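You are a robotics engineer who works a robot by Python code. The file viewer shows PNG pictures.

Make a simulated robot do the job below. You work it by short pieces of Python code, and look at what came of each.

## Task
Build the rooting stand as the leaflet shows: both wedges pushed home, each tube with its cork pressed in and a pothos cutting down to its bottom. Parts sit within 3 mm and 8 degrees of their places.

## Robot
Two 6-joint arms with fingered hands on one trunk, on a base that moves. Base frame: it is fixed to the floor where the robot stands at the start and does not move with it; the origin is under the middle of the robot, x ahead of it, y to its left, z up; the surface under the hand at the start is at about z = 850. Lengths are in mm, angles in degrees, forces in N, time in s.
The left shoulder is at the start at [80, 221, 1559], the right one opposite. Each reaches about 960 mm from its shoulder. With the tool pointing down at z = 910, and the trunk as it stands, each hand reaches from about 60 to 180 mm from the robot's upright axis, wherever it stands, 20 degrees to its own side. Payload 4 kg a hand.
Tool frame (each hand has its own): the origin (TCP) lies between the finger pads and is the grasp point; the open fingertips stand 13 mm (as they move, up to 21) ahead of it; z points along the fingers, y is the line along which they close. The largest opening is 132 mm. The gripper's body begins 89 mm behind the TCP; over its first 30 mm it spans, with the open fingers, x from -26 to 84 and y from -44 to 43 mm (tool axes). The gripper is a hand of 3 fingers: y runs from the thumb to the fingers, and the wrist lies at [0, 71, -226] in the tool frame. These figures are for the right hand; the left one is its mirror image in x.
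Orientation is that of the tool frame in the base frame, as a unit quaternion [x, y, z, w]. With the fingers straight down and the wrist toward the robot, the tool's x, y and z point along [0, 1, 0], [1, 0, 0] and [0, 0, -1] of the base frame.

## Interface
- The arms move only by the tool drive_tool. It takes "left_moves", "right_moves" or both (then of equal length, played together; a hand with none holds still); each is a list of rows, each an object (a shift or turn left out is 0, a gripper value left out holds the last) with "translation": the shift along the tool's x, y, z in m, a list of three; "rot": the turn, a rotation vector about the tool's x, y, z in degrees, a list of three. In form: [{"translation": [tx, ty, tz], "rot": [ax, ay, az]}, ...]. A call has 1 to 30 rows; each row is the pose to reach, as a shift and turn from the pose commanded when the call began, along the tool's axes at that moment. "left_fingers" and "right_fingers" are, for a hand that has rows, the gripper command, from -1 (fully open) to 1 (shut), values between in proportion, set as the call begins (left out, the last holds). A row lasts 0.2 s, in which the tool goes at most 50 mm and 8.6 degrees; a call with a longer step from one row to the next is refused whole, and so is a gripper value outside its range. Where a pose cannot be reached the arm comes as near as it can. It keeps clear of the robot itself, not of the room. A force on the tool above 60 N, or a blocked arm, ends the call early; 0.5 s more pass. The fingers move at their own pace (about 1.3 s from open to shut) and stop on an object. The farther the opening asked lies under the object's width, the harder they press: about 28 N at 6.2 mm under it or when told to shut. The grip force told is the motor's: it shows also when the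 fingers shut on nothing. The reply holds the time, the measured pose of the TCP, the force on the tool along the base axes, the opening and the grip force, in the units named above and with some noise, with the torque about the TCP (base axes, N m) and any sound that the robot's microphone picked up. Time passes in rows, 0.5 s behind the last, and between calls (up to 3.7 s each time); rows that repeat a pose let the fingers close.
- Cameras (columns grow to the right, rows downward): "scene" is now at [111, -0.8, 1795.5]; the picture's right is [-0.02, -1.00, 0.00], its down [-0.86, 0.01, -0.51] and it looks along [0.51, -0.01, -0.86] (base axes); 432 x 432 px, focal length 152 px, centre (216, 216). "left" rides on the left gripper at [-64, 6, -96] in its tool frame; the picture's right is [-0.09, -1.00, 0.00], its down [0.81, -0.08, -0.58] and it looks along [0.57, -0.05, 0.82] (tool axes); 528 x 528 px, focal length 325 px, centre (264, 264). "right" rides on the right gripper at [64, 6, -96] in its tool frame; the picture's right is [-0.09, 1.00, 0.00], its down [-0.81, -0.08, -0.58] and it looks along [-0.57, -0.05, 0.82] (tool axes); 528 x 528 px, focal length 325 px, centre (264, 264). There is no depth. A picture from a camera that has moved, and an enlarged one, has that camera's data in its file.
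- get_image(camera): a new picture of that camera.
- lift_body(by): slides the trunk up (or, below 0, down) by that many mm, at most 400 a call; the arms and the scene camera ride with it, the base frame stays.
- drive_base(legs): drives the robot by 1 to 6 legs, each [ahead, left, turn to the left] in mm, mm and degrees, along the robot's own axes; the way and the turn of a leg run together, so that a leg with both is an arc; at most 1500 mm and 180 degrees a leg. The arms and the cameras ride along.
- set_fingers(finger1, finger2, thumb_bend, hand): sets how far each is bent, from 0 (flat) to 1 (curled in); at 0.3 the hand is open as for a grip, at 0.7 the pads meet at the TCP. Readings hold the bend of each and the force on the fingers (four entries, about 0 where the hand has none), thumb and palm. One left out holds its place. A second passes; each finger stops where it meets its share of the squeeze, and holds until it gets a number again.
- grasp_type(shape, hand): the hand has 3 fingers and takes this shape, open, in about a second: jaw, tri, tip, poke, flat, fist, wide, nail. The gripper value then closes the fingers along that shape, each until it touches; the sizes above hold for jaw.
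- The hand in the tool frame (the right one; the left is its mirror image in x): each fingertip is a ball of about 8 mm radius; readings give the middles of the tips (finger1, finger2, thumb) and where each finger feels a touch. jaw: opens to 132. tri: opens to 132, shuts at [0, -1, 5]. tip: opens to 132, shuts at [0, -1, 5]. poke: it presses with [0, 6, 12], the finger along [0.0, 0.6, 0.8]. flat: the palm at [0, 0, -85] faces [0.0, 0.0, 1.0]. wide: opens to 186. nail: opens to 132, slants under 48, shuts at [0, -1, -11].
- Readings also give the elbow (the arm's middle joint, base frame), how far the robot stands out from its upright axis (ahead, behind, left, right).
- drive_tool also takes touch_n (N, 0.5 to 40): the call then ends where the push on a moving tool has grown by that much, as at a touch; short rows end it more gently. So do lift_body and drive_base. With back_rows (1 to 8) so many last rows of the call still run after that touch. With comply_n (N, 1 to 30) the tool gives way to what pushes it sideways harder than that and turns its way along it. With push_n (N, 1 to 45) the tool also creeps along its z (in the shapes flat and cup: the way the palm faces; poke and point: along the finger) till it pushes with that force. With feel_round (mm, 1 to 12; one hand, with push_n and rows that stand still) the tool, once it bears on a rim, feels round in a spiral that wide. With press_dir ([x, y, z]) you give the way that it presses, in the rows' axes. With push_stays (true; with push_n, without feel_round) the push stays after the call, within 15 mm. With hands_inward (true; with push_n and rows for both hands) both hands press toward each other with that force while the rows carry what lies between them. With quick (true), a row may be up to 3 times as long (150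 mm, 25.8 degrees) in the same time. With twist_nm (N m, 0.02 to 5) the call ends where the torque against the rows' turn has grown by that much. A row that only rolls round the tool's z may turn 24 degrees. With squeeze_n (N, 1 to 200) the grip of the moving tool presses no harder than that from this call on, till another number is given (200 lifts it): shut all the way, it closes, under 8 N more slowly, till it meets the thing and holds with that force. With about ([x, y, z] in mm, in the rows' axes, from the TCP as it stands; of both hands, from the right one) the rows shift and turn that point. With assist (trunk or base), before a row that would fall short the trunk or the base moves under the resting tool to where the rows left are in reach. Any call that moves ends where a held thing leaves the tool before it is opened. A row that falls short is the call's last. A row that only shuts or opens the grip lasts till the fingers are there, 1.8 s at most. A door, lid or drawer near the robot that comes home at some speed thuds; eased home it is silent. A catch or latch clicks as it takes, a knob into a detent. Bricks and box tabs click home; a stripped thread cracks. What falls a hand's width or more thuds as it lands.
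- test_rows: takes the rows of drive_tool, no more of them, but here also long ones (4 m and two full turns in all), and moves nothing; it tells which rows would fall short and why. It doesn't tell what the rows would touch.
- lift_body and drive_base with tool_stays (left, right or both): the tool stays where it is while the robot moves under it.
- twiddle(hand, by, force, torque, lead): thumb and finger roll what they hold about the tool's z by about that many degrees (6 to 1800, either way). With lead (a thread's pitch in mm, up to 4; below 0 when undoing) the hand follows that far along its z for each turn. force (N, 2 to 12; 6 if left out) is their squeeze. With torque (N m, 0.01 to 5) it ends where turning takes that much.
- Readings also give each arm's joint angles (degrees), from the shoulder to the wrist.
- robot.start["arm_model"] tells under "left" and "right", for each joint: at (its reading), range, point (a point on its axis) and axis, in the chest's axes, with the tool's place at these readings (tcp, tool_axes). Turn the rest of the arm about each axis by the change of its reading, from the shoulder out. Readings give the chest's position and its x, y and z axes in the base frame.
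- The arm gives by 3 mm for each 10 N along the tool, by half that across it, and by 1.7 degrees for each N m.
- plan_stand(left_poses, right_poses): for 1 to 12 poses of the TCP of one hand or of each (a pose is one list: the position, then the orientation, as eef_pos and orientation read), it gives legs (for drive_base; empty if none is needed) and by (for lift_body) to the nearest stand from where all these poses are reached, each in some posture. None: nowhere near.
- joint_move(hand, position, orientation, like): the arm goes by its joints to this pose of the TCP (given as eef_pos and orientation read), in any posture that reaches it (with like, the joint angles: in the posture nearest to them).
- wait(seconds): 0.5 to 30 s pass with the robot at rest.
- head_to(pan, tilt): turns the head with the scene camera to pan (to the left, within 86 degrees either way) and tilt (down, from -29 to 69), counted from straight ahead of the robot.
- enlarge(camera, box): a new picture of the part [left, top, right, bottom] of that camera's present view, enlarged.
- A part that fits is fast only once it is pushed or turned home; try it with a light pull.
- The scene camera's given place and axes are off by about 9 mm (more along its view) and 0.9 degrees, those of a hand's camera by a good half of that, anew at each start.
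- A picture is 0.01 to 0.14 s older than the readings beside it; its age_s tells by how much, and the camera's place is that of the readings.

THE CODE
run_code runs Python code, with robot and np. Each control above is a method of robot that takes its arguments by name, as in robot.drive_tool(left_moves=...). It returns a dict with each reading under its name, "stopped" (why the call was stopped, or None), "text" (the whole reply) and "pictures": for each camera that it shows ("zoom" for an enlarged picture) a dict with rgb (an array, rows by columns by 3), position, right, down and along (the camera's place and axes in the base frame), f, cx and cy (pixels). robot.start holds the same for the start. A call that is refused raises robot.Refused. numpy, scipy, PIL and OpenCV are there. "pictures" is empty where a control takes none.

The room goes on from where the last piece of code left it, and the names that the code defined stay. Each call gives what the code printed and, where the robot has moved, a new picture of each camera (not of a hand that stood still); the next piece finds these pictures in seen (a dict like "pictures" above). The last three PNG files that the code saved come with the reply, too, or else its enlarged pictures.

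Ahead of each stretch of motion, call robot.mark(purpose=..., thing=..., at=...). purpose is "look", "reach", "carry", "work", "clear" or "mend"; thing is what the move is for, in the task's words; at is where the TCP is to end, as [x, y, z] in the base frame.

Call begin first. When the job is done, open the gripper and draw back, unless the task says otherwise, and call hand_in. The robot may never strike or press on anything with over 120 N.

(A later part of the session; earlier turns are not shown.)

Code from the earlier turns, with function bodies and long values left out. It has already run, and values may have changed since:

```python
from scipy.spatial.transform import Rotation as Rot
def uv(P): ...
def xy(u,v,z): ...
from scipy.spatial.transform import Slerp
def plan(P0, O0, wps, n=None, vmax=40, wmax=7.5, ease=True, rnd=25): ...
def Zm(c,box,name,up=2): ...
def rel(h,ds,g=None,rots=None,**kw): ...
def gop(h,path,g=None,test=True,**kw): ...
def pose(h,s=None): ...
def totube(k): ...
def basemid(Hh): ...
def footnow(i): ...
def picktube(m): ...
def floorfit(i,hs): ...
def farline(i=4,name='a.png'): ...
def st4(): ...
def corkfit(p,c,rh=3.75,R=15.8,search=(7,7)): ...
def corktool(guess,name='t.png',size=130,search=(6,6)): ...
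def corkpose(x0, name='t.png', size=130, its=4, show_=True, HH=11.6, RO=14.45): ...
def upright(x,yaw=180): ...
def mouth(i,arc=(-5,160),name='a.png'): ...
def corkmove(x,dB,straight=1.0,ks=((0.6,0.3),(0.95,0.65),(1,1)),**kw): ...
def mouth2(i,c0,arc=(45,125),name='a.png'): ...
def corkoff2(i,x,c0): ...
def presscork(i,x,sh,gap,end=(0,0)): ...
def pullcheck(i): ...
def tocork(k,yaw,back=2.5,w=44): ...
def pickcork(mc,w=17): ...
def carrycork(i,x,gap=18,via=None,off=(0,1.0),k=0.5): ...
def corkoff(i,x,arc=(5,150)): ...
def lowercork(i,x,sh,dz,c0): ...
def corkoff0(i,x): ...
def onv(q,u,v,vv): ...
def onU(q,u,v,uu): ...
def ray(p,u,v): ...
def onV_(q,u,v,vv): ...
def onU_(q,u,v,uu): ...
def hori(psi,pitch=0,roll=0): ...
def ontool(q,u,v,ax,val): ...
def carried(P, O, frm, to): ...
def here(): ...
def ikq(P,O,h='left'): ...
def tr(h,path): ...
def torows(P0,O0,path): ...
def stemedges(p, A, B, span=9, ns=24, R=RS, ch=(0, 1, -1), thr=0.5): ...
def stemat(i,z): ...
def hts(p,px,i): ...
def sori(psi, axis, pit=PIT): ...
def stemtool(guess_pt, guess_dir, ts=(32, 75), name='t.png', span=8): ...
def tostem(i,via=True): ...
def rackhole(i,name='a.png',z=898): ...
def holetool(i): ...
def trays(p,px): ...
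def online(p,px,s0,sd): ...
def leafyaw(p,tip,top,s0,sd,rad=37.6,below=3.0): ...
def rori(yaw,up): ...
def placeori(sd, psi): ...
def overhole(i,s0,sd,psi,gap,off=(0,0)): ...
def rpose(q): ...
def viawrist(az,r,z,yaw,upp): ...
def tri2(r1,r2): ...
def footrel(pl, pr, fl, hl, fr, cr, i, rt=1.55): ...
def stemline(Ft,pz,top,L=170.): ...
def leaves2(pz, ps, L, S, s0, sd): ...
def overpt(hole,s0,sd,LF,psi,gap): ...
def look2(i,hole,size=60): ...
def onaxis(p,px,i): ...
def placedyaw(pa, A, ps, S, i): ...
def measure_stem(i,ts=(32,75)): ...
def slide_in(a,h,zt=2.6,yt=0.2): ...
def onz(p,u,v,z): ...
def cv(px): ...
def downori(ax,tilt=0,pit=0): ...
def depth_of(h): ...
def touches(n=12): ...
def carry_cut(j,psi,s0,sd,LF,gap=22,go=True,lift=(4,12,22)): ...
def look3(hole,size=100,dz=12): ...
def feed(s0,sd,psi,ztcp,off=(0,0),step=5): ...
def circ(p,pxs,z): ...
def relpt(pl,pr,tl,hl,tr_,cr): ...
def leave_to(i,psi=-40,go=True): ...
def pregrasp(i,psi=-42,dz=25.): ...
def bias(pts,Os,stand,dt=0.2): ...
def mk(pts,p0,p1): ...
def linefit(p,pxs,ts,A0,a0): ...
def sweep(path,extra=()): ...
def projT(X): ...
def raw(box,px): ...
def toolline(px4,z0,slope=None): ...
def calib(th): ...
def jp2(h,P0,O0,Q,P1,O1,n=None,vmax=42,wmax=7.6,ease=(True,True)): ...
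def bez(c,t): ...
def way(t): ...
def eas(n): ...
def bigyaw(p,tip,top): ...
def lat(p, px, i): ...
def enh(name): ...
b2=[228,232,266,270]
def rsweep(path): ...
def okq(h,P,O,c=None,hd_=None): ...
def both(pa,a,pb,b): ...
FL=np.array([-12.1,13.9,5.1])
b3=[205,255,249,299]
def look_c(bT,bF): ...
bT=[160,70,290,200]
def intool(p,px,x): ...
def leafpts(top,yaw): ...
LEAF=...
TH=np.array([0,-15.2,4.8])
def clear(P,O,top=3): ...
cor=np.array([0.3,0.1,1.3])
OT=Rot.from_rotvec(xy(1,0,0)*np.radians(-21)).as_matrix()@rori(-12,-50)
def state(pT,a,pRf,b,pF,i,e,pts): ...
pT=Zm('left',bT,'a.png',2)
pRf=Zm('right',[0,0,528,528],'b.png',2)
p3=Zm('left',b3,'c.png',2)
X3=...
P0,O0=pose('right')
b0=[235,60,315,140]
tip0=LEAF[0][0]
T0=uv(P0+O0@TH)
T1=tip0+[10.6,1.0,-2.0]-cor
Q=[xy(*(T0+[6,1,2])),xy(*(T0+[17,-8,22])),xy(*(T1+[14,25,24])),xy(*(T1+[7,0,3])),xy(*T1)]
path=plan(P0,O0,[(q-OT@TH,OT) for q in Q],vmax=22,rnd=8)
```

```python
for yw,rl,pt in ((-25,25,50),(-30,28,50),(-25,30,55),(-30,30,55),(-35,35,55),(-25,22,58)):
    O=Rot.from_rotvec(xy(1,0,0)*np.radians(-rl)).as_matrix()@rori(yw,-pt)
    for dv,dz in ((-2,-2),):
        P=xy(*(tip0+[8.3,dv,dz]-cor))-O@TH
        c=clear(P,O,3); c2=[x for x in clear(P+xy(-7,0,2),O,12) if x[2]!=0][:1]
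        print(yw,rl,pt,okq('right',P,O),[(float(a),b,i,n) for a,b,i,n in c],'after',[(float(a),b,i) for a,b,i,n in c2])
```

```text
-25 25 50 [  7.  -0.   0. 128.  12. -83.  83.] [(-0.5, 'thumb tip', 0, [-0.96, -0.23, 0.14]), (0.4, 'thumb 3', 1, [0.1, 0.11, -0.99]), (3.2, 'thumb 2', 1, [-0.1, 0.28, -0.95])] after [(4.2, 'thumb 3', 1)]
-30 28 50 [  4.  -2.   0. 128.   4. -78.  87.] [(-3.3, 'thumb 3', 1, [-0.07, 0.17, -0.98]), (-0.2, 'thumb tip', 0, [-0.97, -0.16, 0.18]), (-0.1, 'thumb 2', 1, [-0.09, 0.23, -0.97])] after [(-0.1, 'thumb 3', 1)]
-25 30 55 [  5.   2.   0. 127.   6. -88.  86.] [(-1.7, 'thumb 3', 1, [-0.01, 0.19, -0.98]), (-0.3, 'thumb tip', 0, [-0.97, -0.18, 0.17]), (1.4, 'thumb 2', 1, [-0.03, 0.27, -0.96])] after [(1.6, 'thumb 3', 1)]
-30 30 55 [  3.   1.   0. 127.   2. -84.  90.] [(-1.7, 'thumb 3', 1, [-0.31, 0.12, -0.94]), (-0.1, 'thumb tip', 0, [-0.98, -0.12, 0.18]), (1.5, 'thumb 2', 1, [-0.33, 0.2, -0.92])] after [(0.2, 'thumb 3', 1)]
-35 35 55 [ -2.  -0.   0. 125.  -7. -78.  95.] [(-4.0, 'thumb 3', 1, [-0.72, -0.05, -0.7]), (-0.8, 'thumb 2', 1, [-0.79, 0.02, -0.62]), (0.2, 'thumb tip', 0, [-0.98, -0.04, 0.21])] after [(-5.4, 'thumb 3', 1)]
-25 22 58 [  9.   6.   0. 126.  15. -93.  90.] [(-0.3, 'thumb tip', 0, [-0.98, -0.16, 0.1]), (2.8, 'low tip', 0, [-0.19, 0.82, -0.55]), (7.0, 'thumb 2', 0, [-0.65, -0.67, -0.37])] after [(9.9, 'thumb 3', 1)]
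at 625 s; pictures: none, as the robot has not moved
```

```python
OU=Rot.from_rotvec(xy(1,0,0)*np.radians(-23)).as_matrix()@rori(-24,-58)
T1=tip0+[10.8,-1.0,-2.5]-cor
sl=Slerp([0,1],Rot.from_matrix(np.array([O0,OU])))
Q=[(T0+[6,1,2],0),(T0+[16,-8,22],0.05),(T1+[14,25,25],0.9),(T1+[7,0,3],1),(T1,1)]
path=plan(P0,O0,[(xy(*q)-sl(f).as_matrix()@TH,sl(f).as_matrix()) for q,f in Q],vmax=21,rnd=8)
for P,O in path: print(uv(P+O@TH).round(),[(float(a),b,i) for a,b,i,n in clear(P,O,2)])
assert min(clear(P,O,1)[0][0] for P,O in path)>1
robot.mark(purpose='mend',thing='first pothos cutting, which leans: push it upright',at=(path[-1][0]+xy(-8,0,2)).round().tolist())
r=gop('right',path)
bT=[225,62,335,172]; bF0=[262,204,292,234]
pT=Zm('left',bT,'a.png',2); pRf=Zm('right',[0,0,528,528],'b.png',2); pF0=Zm('left',bF0,'c.png',2); enh('c.png')
```

```text
[ 625. -143. 1046.] [(1.7, 'thumb tip', 3), (8.2, 'low tip', 3)]
[ 632. -149. 1059.] [(14.1, 'thumb tip', 3), (17.3, 'thumb 2', 3)]
[ 636. -164. 1065.] [(16.8, 'low tip', 2), (20.3, 'thumb 2', 3)]
[ 637. -185. 1065.] [(17.6, 'low tip', 2), (25.7, 'thumb 2', 3)]
[ 638. -205. 1066.] [(23.2, 'thumb tip', 2), (25.9, 'thumb 2', 2)]
[ 639. -225. 1066.] [(17.3, 'low tip', 1), (24.5, 'thumb 2', 2)]
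[ 641. -245. 1066.] [(19.5, 'low tip', 1), (27.6, 'thumb tip', 1)]
[ 642. -265. 1066.] [(24.0, 'low tip', 0), (26.5, 'thumb tip', 1)]
[ 642. -285. 1066.] [(16.5, 'low tip', 0), (27.8, 'thumb 2', 1)]
[ 639. -300. 1055.] [(9.2, 'low tip', 0), (18.0, 'thumb tip', 0)]
[ 634. -311. 1045.] [(5.8, 'low tip', 0), (7.6, 'thumb tip', 0)]
[ 629. -312. 1042.] [(2.4, 'thumb tip', 0), (3.0, 'low tip', 0)]
t=627.8 stop=None right uvz=[ 618.47 -320.9  1052.24] F=[-0.31  0.06  0.4 ] M=[-0.01  0.05  0.  ] gap=12.4 grip=0.1 q=[8.5, 5.0, 0.0, 127.8, 14.2, -94.4, 89.2] z=[ 0.49 -0.53 -0.69] y=[-0.41 -0.84  0.36]
at 628 s; pictures: scene, right, a.png, b.png, c.png
```

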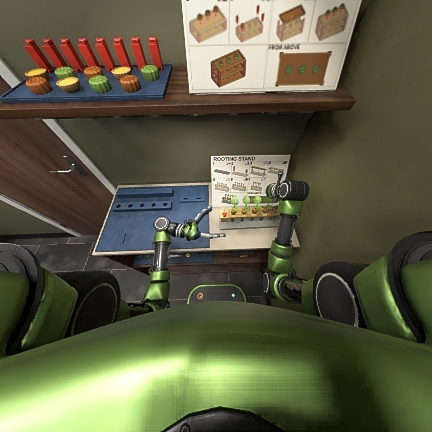

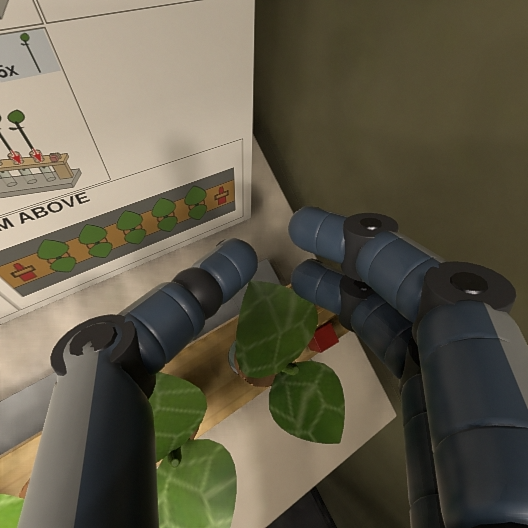

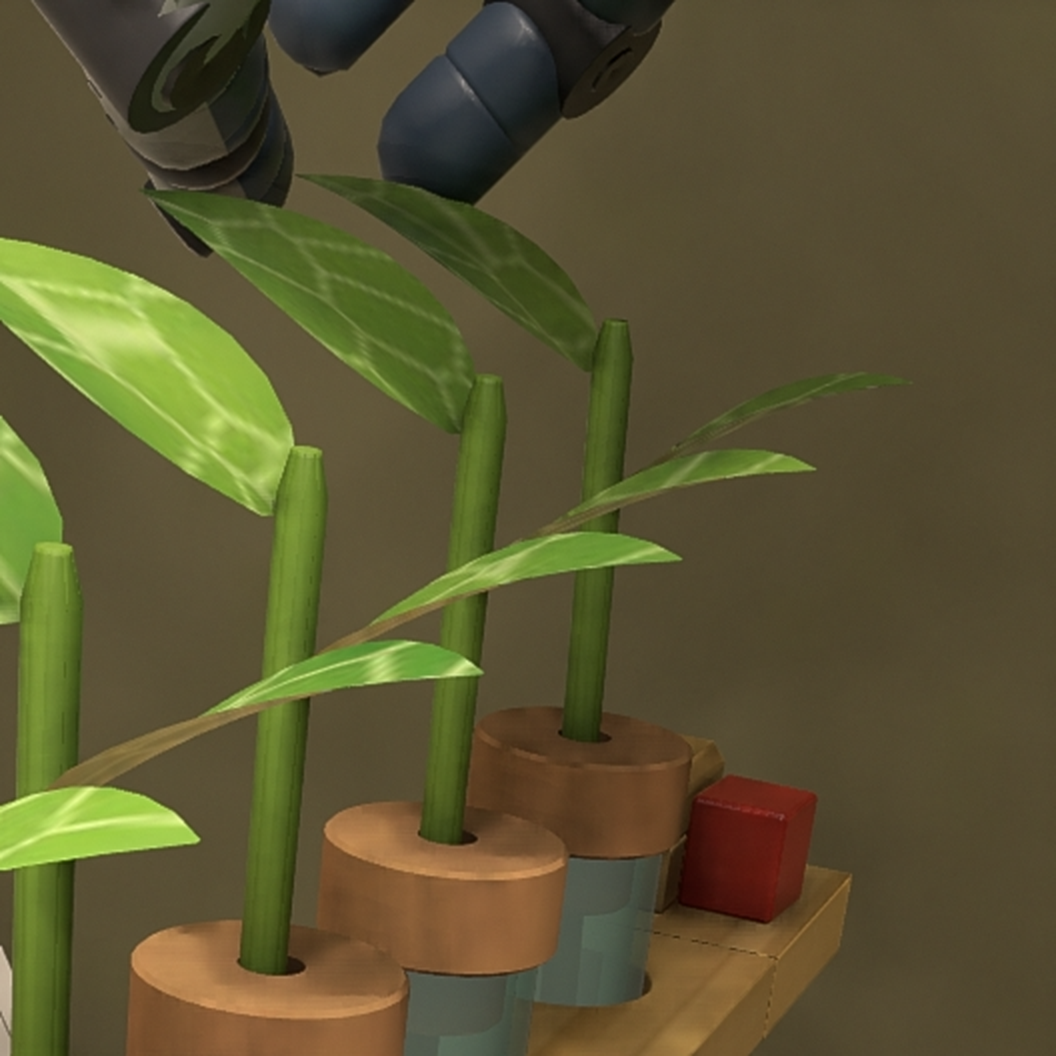

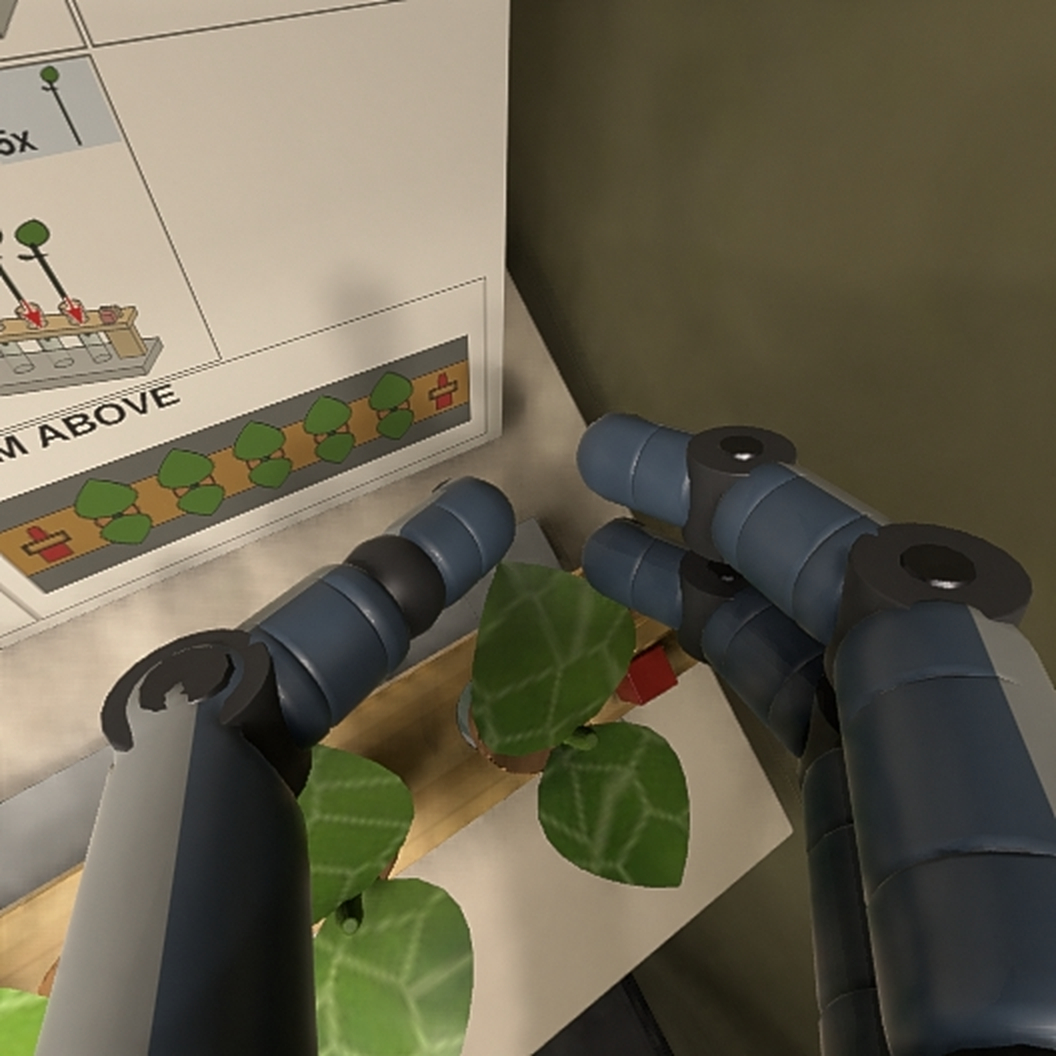

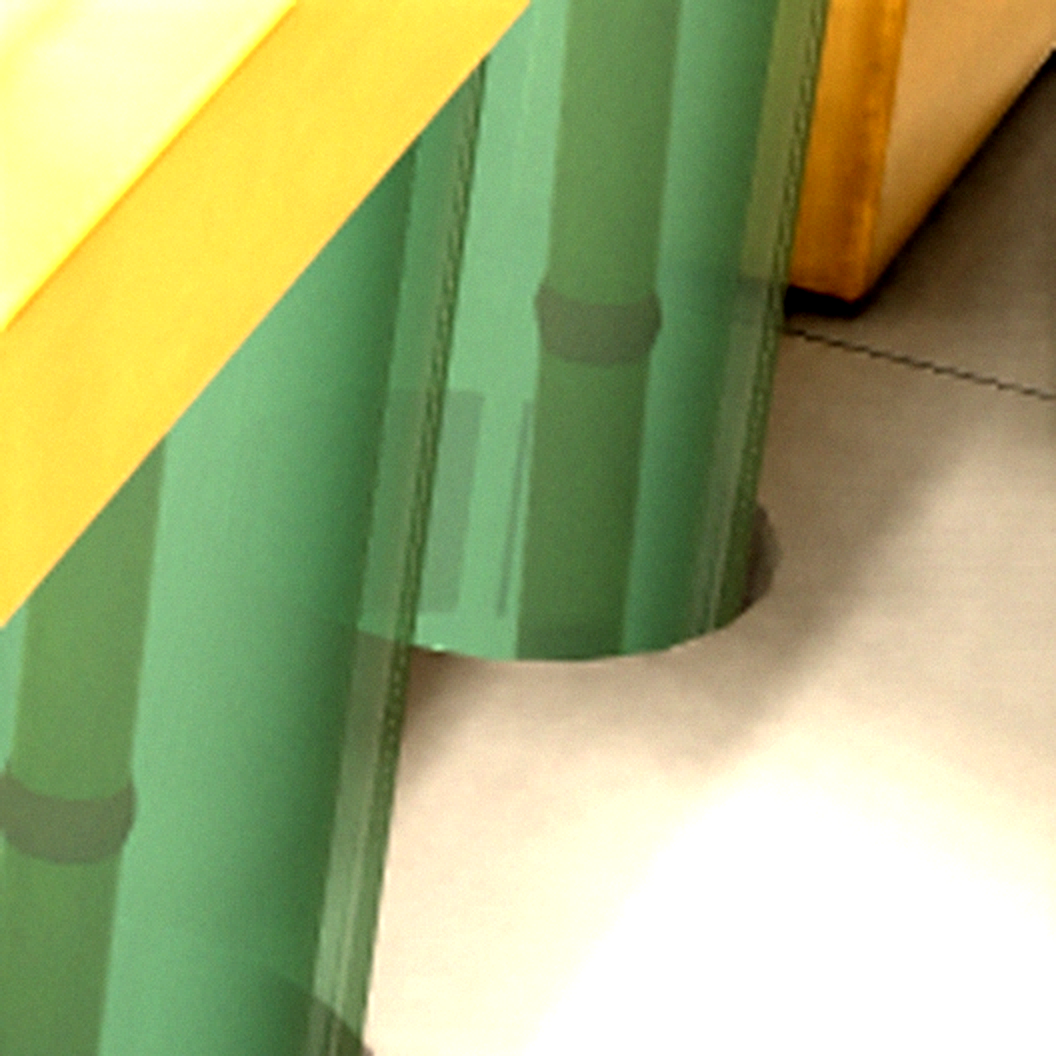

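```python
X0=state(pT,[(296,176),(913,382),(616,323)],pRf,[(499,563),(680,886),(590,742)],pF0,0,(779,562),((620,30),(598,315),(571,640)))
P0,O0=pose('right'); print('thumb - tip',(uv(P0+O0@TH)-X0[0]).round(1),'finger - tip',(uv(P0+O0@FL)-X0[0]).round(1))
```

```text
[([617.4, -311.8, 1045.2], np.float64(0.76)), ([537.8, -317.1, 1033.2], np.float64(0.98)), ([575.0, -314.1, 1034.7], np.float64(0.95))] yaw 3.8
[(np.float64(2.65), np.float64(897.5)), (np.float64(3.43), np.float64(883.6)), (np.float64(4.28), np.float64(867.2))]
thumb - tip [ 9.6  1.1 -1.8] finger - tip [-11.5 -22.2   0.9]
at 628 s; pictures: none, as the robot has not moved
```

```python
r=rel('right',[(-1.6,-0.2,0.3),(-3.0,-0.4,0.8),(-4.2,-0.6,1.5)])
pT=Zm('left',bT,'a.png',2); pRf=Zm('right',[0,0,528,528],'b.png',2); pF0=Zm('left',bF0,'c.png',2); enh('c.png')
```

```text
t=628.7 stop=None right uvz=[ 617.16 -322.16 1053.1 ] F=[-0.37 -0.25 -0.2 ] M=[-0.02  0.03 -0.02] gap=12.4 grip=0.0 q=[8.8, 4.8, 0.0, 128.1, 14.4, -94.6, 89.1] z=[ 0.48 -0.53 -0.7 ] y=[-0.41 -0.84  0.36]
at 629 s; pictures: scene, a.png, b.png, c.png
```

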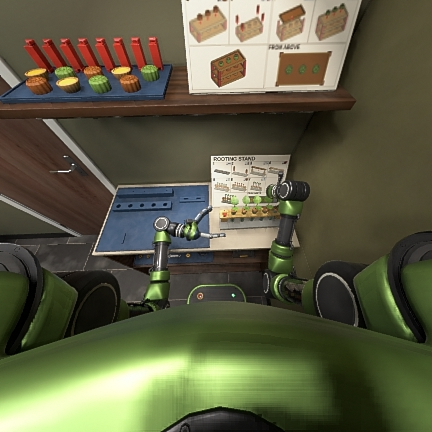

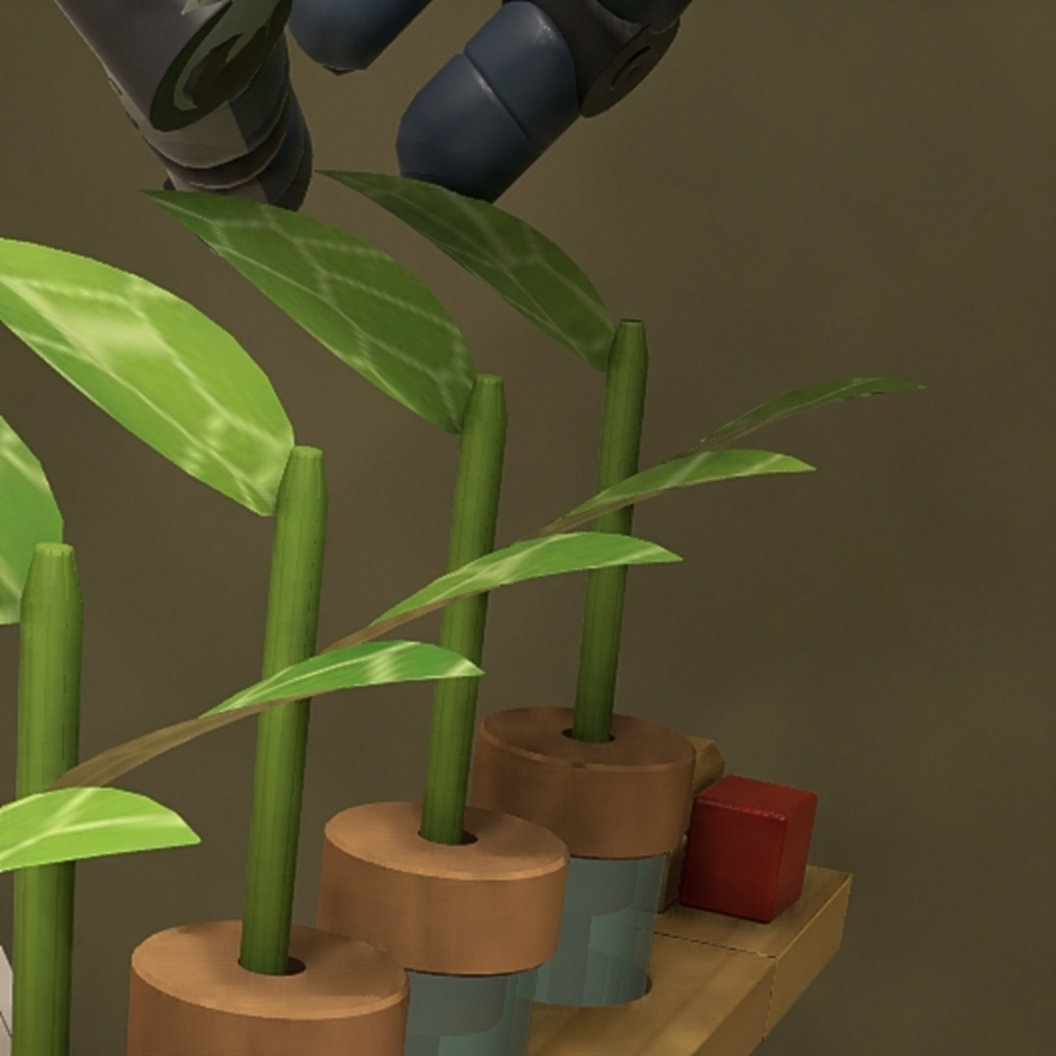

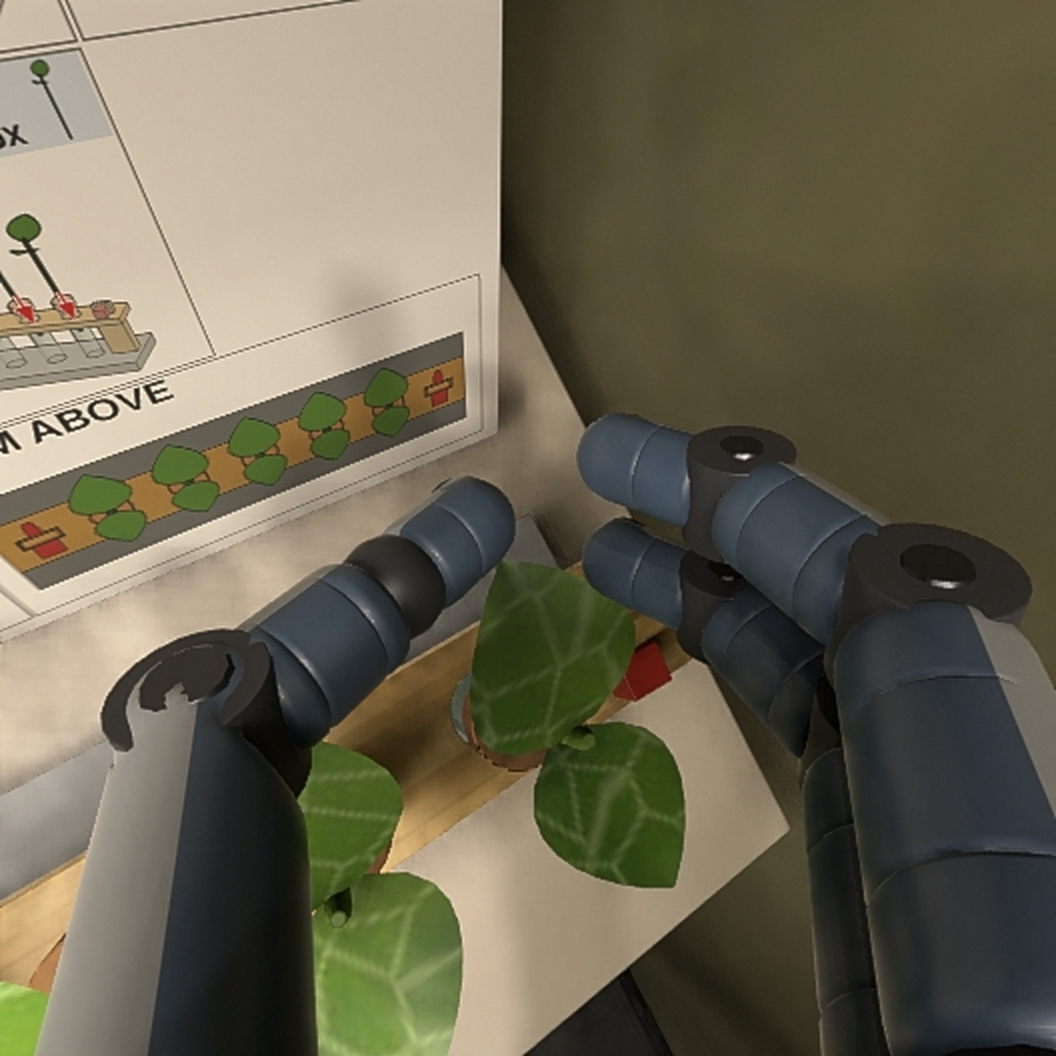

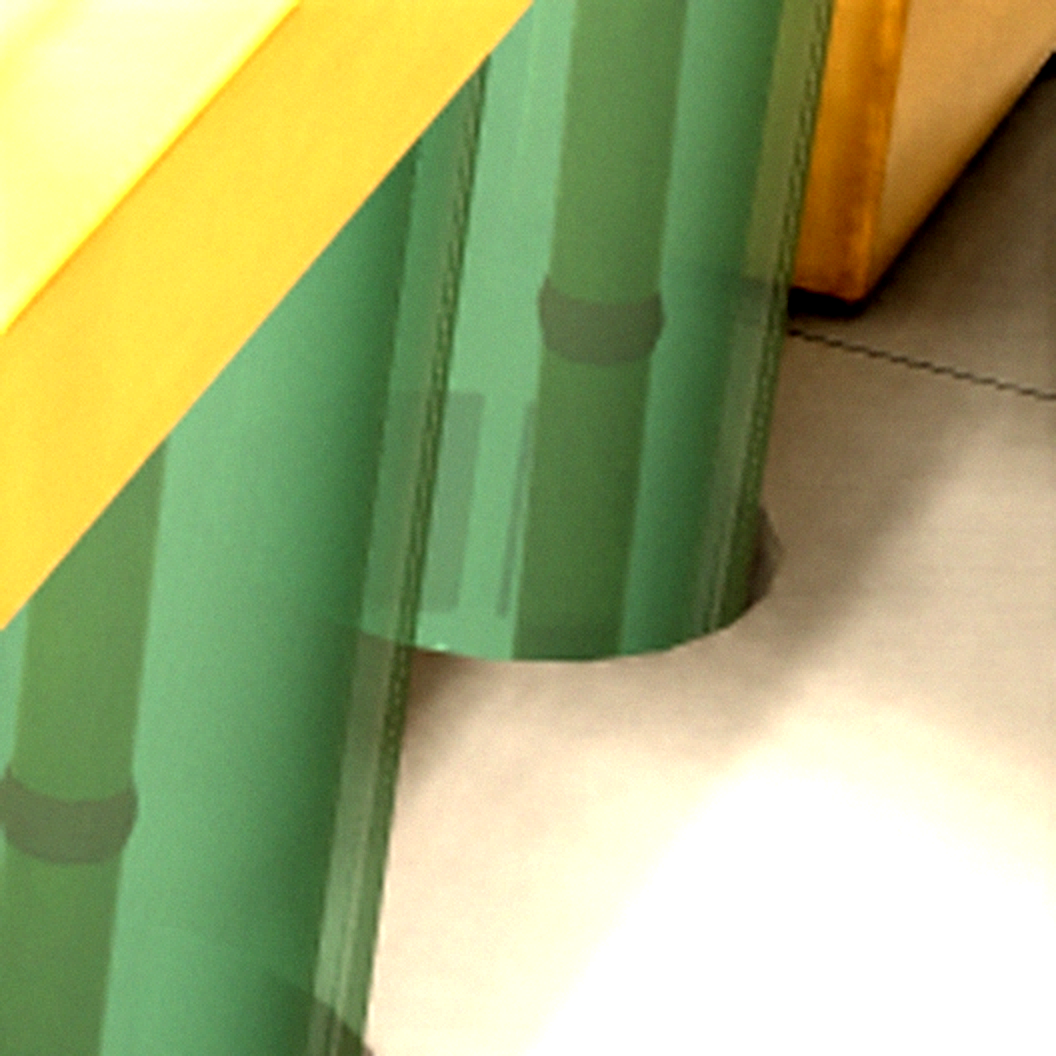

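```python
r=rel('right',[(-1.2,0,0.8),(-2.4,0,1.6)])
pT=Zm('left',bT,'a.png',2); pRf=Zm('right',[0,0,528,528],'b.png',2); pF0=Zm('left',bF0,'c.png',2); enh('c.png')
```

```text
t=629.4 stop=None right uvz=[ 614.64 -321.81 1053.91] F=[-0.09  0.69 -0.4 ] M=[-0.    0.01  0.03] gap=12.4 grip=0.0 q=[8.9, 4.6, 0.0, 128.7, 14.5, -95.0, 89.1] z=[ 0.48 -0.53 -0.7 ] y=[-0.41 -0.84  0.36]
at 629 s; pictures: scene, right, a.png, b.png, c.png
```

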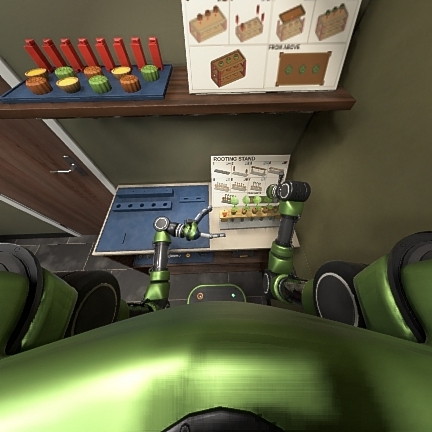

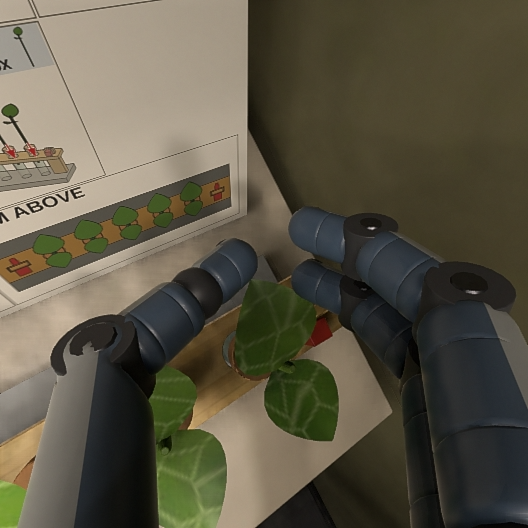

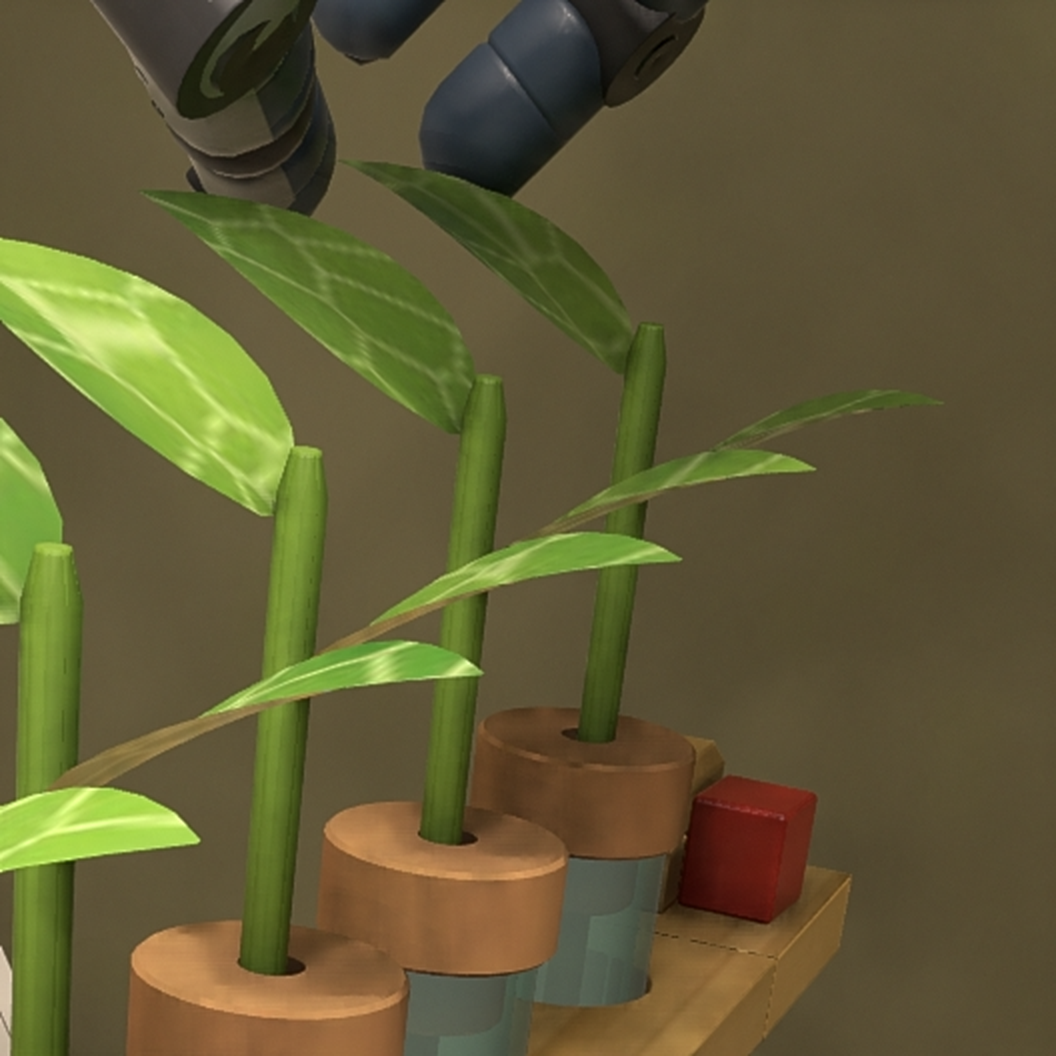

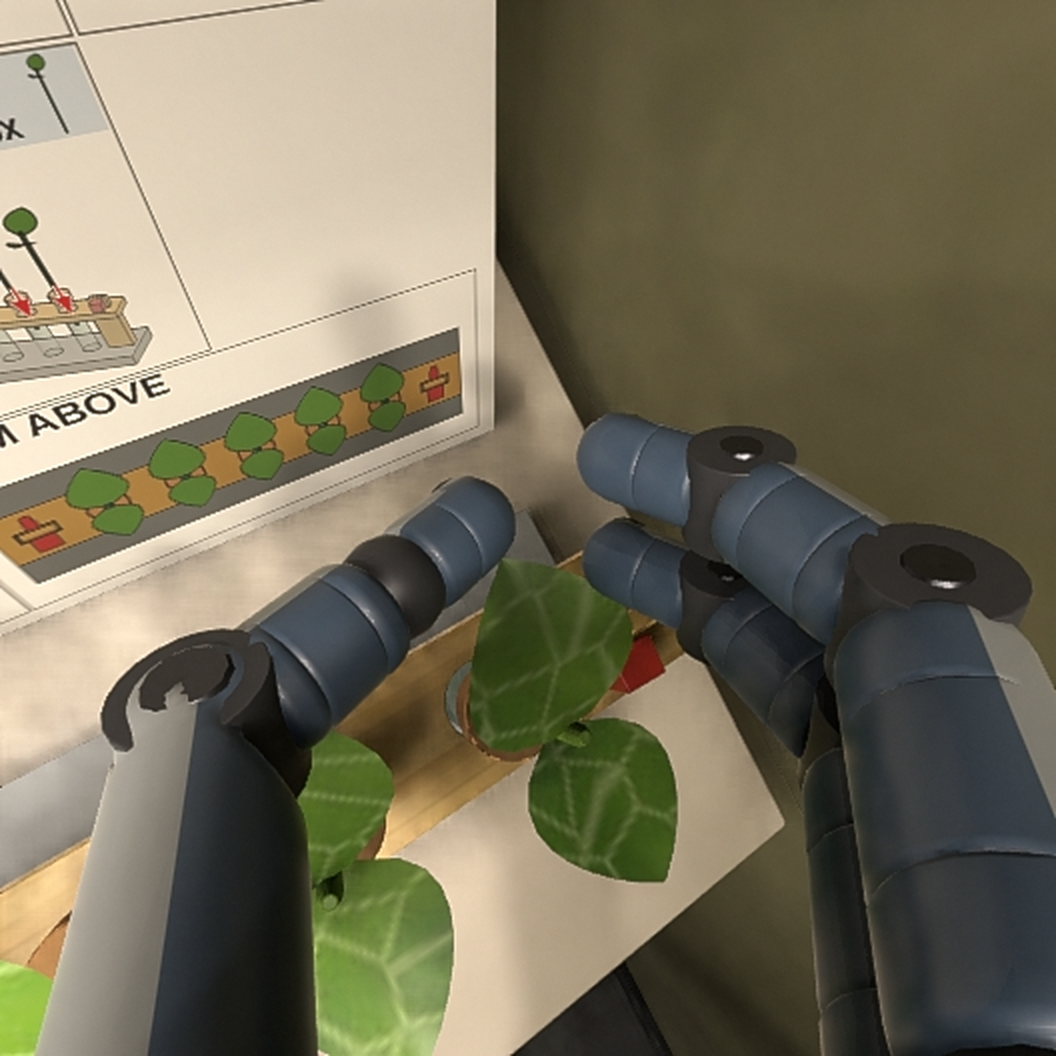

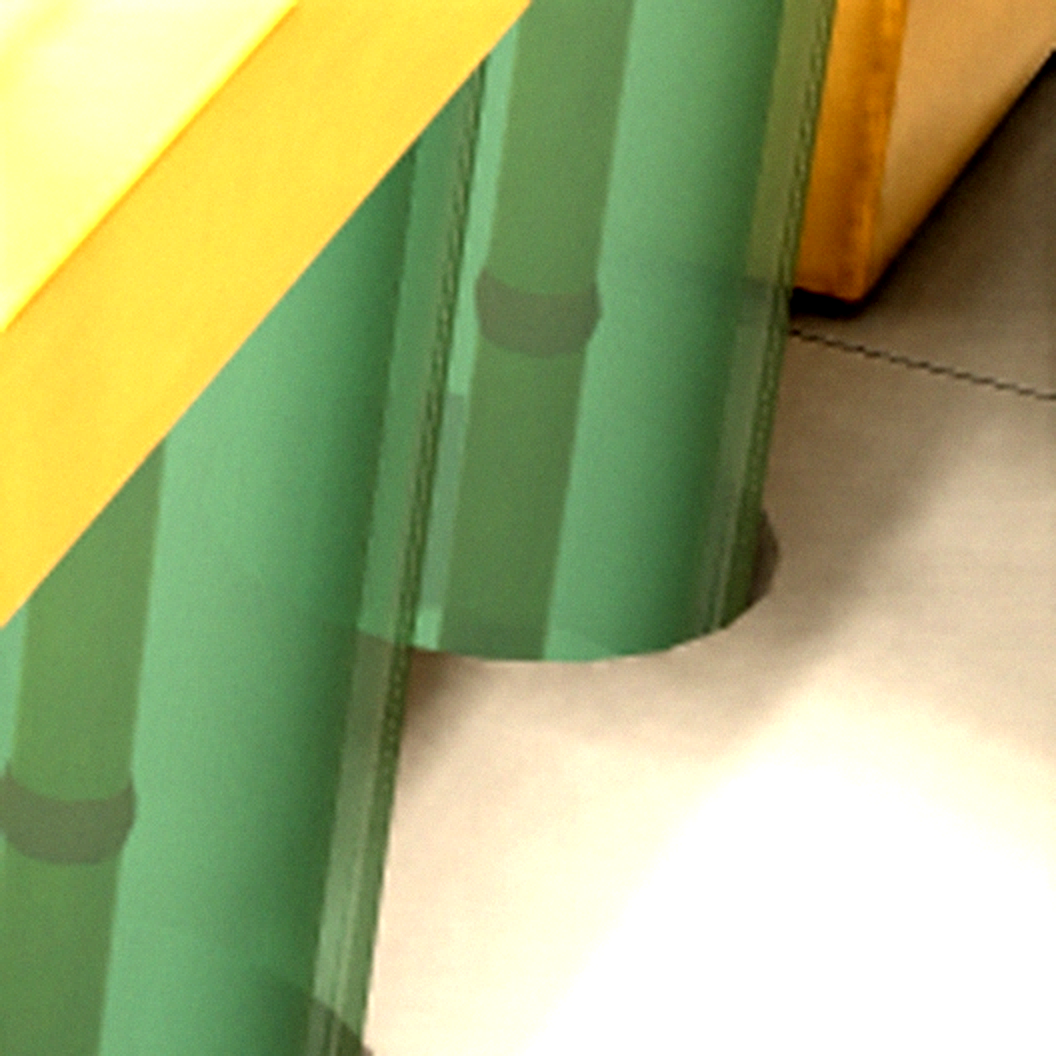

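```python
X0=state(pT,[(339,161),(943,403),(651,326)],pRf,[(502,561),(666,881),(581,739)],pF0,0,(780,562),((570,30),(538,308),(494,640)))
```

```text
[([612.7, -313.7, 1047.4], np.float64(1.84)), ([533.7, -316.9, 1031.5], np.float64(1.73)), ([570.6, -314.5, 1034.9], np.float64(2.48))] yaw 2.3
[(np.float64(0.4), np.float64(897.2)), (np.float64(0.66), np.float64(883.5)), (np.float64(0.72), np.float64(866.6))]
at 629 s; pictures: none, as the robot has not moved
```

```python
LEAF[0]=leafpts(np.array([572.6,-314.5,1034]),2.3)
P0,O0=pose('right'); T0=uv(P0+O0@TH)
top2=np.array([572,-202.4,1034.]); T1=top2+[-14.5,0,-1.5]-cor
Q=[T0+[6,1,2],T0+[10,6,26],T1+[6,-22,40],T1+[-3,0,14],T1+[-2.5,0,2],T1]
path=plan(P0,O0,[(xy(*q)-OU@TH,OU) for q in Q],vmax=19,rnd=7)
for P,O in path: print(uv(P+O@TH).round(),[(float(a),b,i) for a,b,i,n in clear(P,O,3)])
print(clear(path[-1][0]+xy(4.5,0,0),OU,4)); print(tr('right',path))
```

```text
[ 628. -311. 1048.] [(4.9, 'thumb tip', 0), (5.5, 'low tip', 0), (12.4, 'thumb 3', 1)]
[ 632. -307. 1062.] [(16.1, 'thumb tip', 0), (16.3, 'low tip', 0), (26.3, 'thumb 2', 0)]
[ 627. -299. 1071.] [(23.1, 'low tip', 0), (24.0, 'thumb tip', 0), (30.4, 'thumb 2', 1)]
[ 616. -285. 1071.] [(24.3, 'thumb 2', 1), (25.3, 'thumb tip', 1), (26.0, 'low tip', 0)]
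[ 604. -272. 1071.] [(21.2, 'thumb tip', 1), (25.8, 'thumb 2', 1), (30.1, 'low tip', 0)]
[ 592. -258. 1071.] [(24.2, 'thumb tip', 1), (30.0, 'thumb 2', 1), (35.2, 'low tip', 1)]
[ 580. -244. 1071.] [(28.5, 'thumb tip', 1), (34.6, 'thumb 2', 2), (35.0, 'thumb tip', 2)]
[ 568. -230. 1071.] [(34.5, 'thumb tip', 1), (34.7, 'thumb tip', 2), (36.1, 'thumb 2', 2)]
[ 561. -218. 1063.] [(26.9, 'thumb tip', 2), (29.2, 'thumb 2', 2), (31.7, 'low tip', 1)]
[ 556. -207. 1050.] [(13.9, 'thumb tip', 2), (22.2, 'thumb 2', 2), (24.6, 'low tip', 2)]
[ 555. -203. 1037.] [(6.4, 'thumb tip', 2), (11.2, 'thumb 2', 2), (12.6, 'low tip', 2)]
[ 557. -202. 1031.] [(2.7, 'thumb tip', 2), (7.0, 'thumb 2', 2), (8.9, 'low tip', 2)]
[(np.float64(-0.8), 'thumb tip', 2, [1.0, -0.01, -0.07]), (np.float64(7.6), 'low tip', 2, [0.25, 0.8, -0.54]), (np.float64(8.6), 'thumb 2', 2, [-0.42, -0.26, -0.87]), (np.float64(14.4), 'thumb 2', 3, [-0.31, 0.34, -0.89])]
every row is in reach
at 629 s; pictures: scene
```

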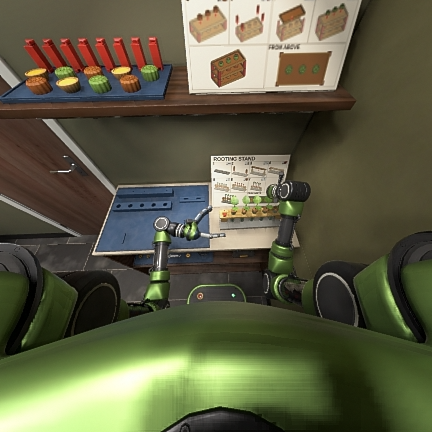

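```python
T1=top2+[-15.5,0,1.0]-cor
Q=[T0+[6,1,2],T0+[10,6,26],T1+[6,-22,37],T1+[-3,0,13],T1+[-3,0,1.5],T1]
path=plan(P0,O0,[(xy(*q)-OU@TH,OU) for q in Q],vmax=19,rnd=7)
print(min(clear(P,O,1)[0][0] for P,O in path))
robot.mark(purpose='mend',thing='third pothos cutting, foot at the limit: push it upright',at=(path[-1][0]+xy(5,0,0)).round().tolist())
r=gop('right',path)
bT=[215,70,305,160]
pT=Zm('left',bT,'a.png',2); bRt=[190,190,310,310]; pRt=Zm('right',bRt,'b.png',2); p2=Zm('left',b2,'c.png',2); enh('c.png')
```

```text
4.5
t=632.3 stop=None right uvz=[ 546.09 -215.49 1042.14] F=[-0.07 -0.21  0.3 ] M=[-0.04 -0.01 -0.02] gap=12.4 grip=0.1 q=[-10.8, -6.6, 0.0, 138.6, 1.9, -91.6, 103.3] z=[ 0.48 -0.53 -0.7 ] y=[-0.41 -0.84  0.36]
at 632 s; pictures: scene, right, a.png, b.png, c.png
```

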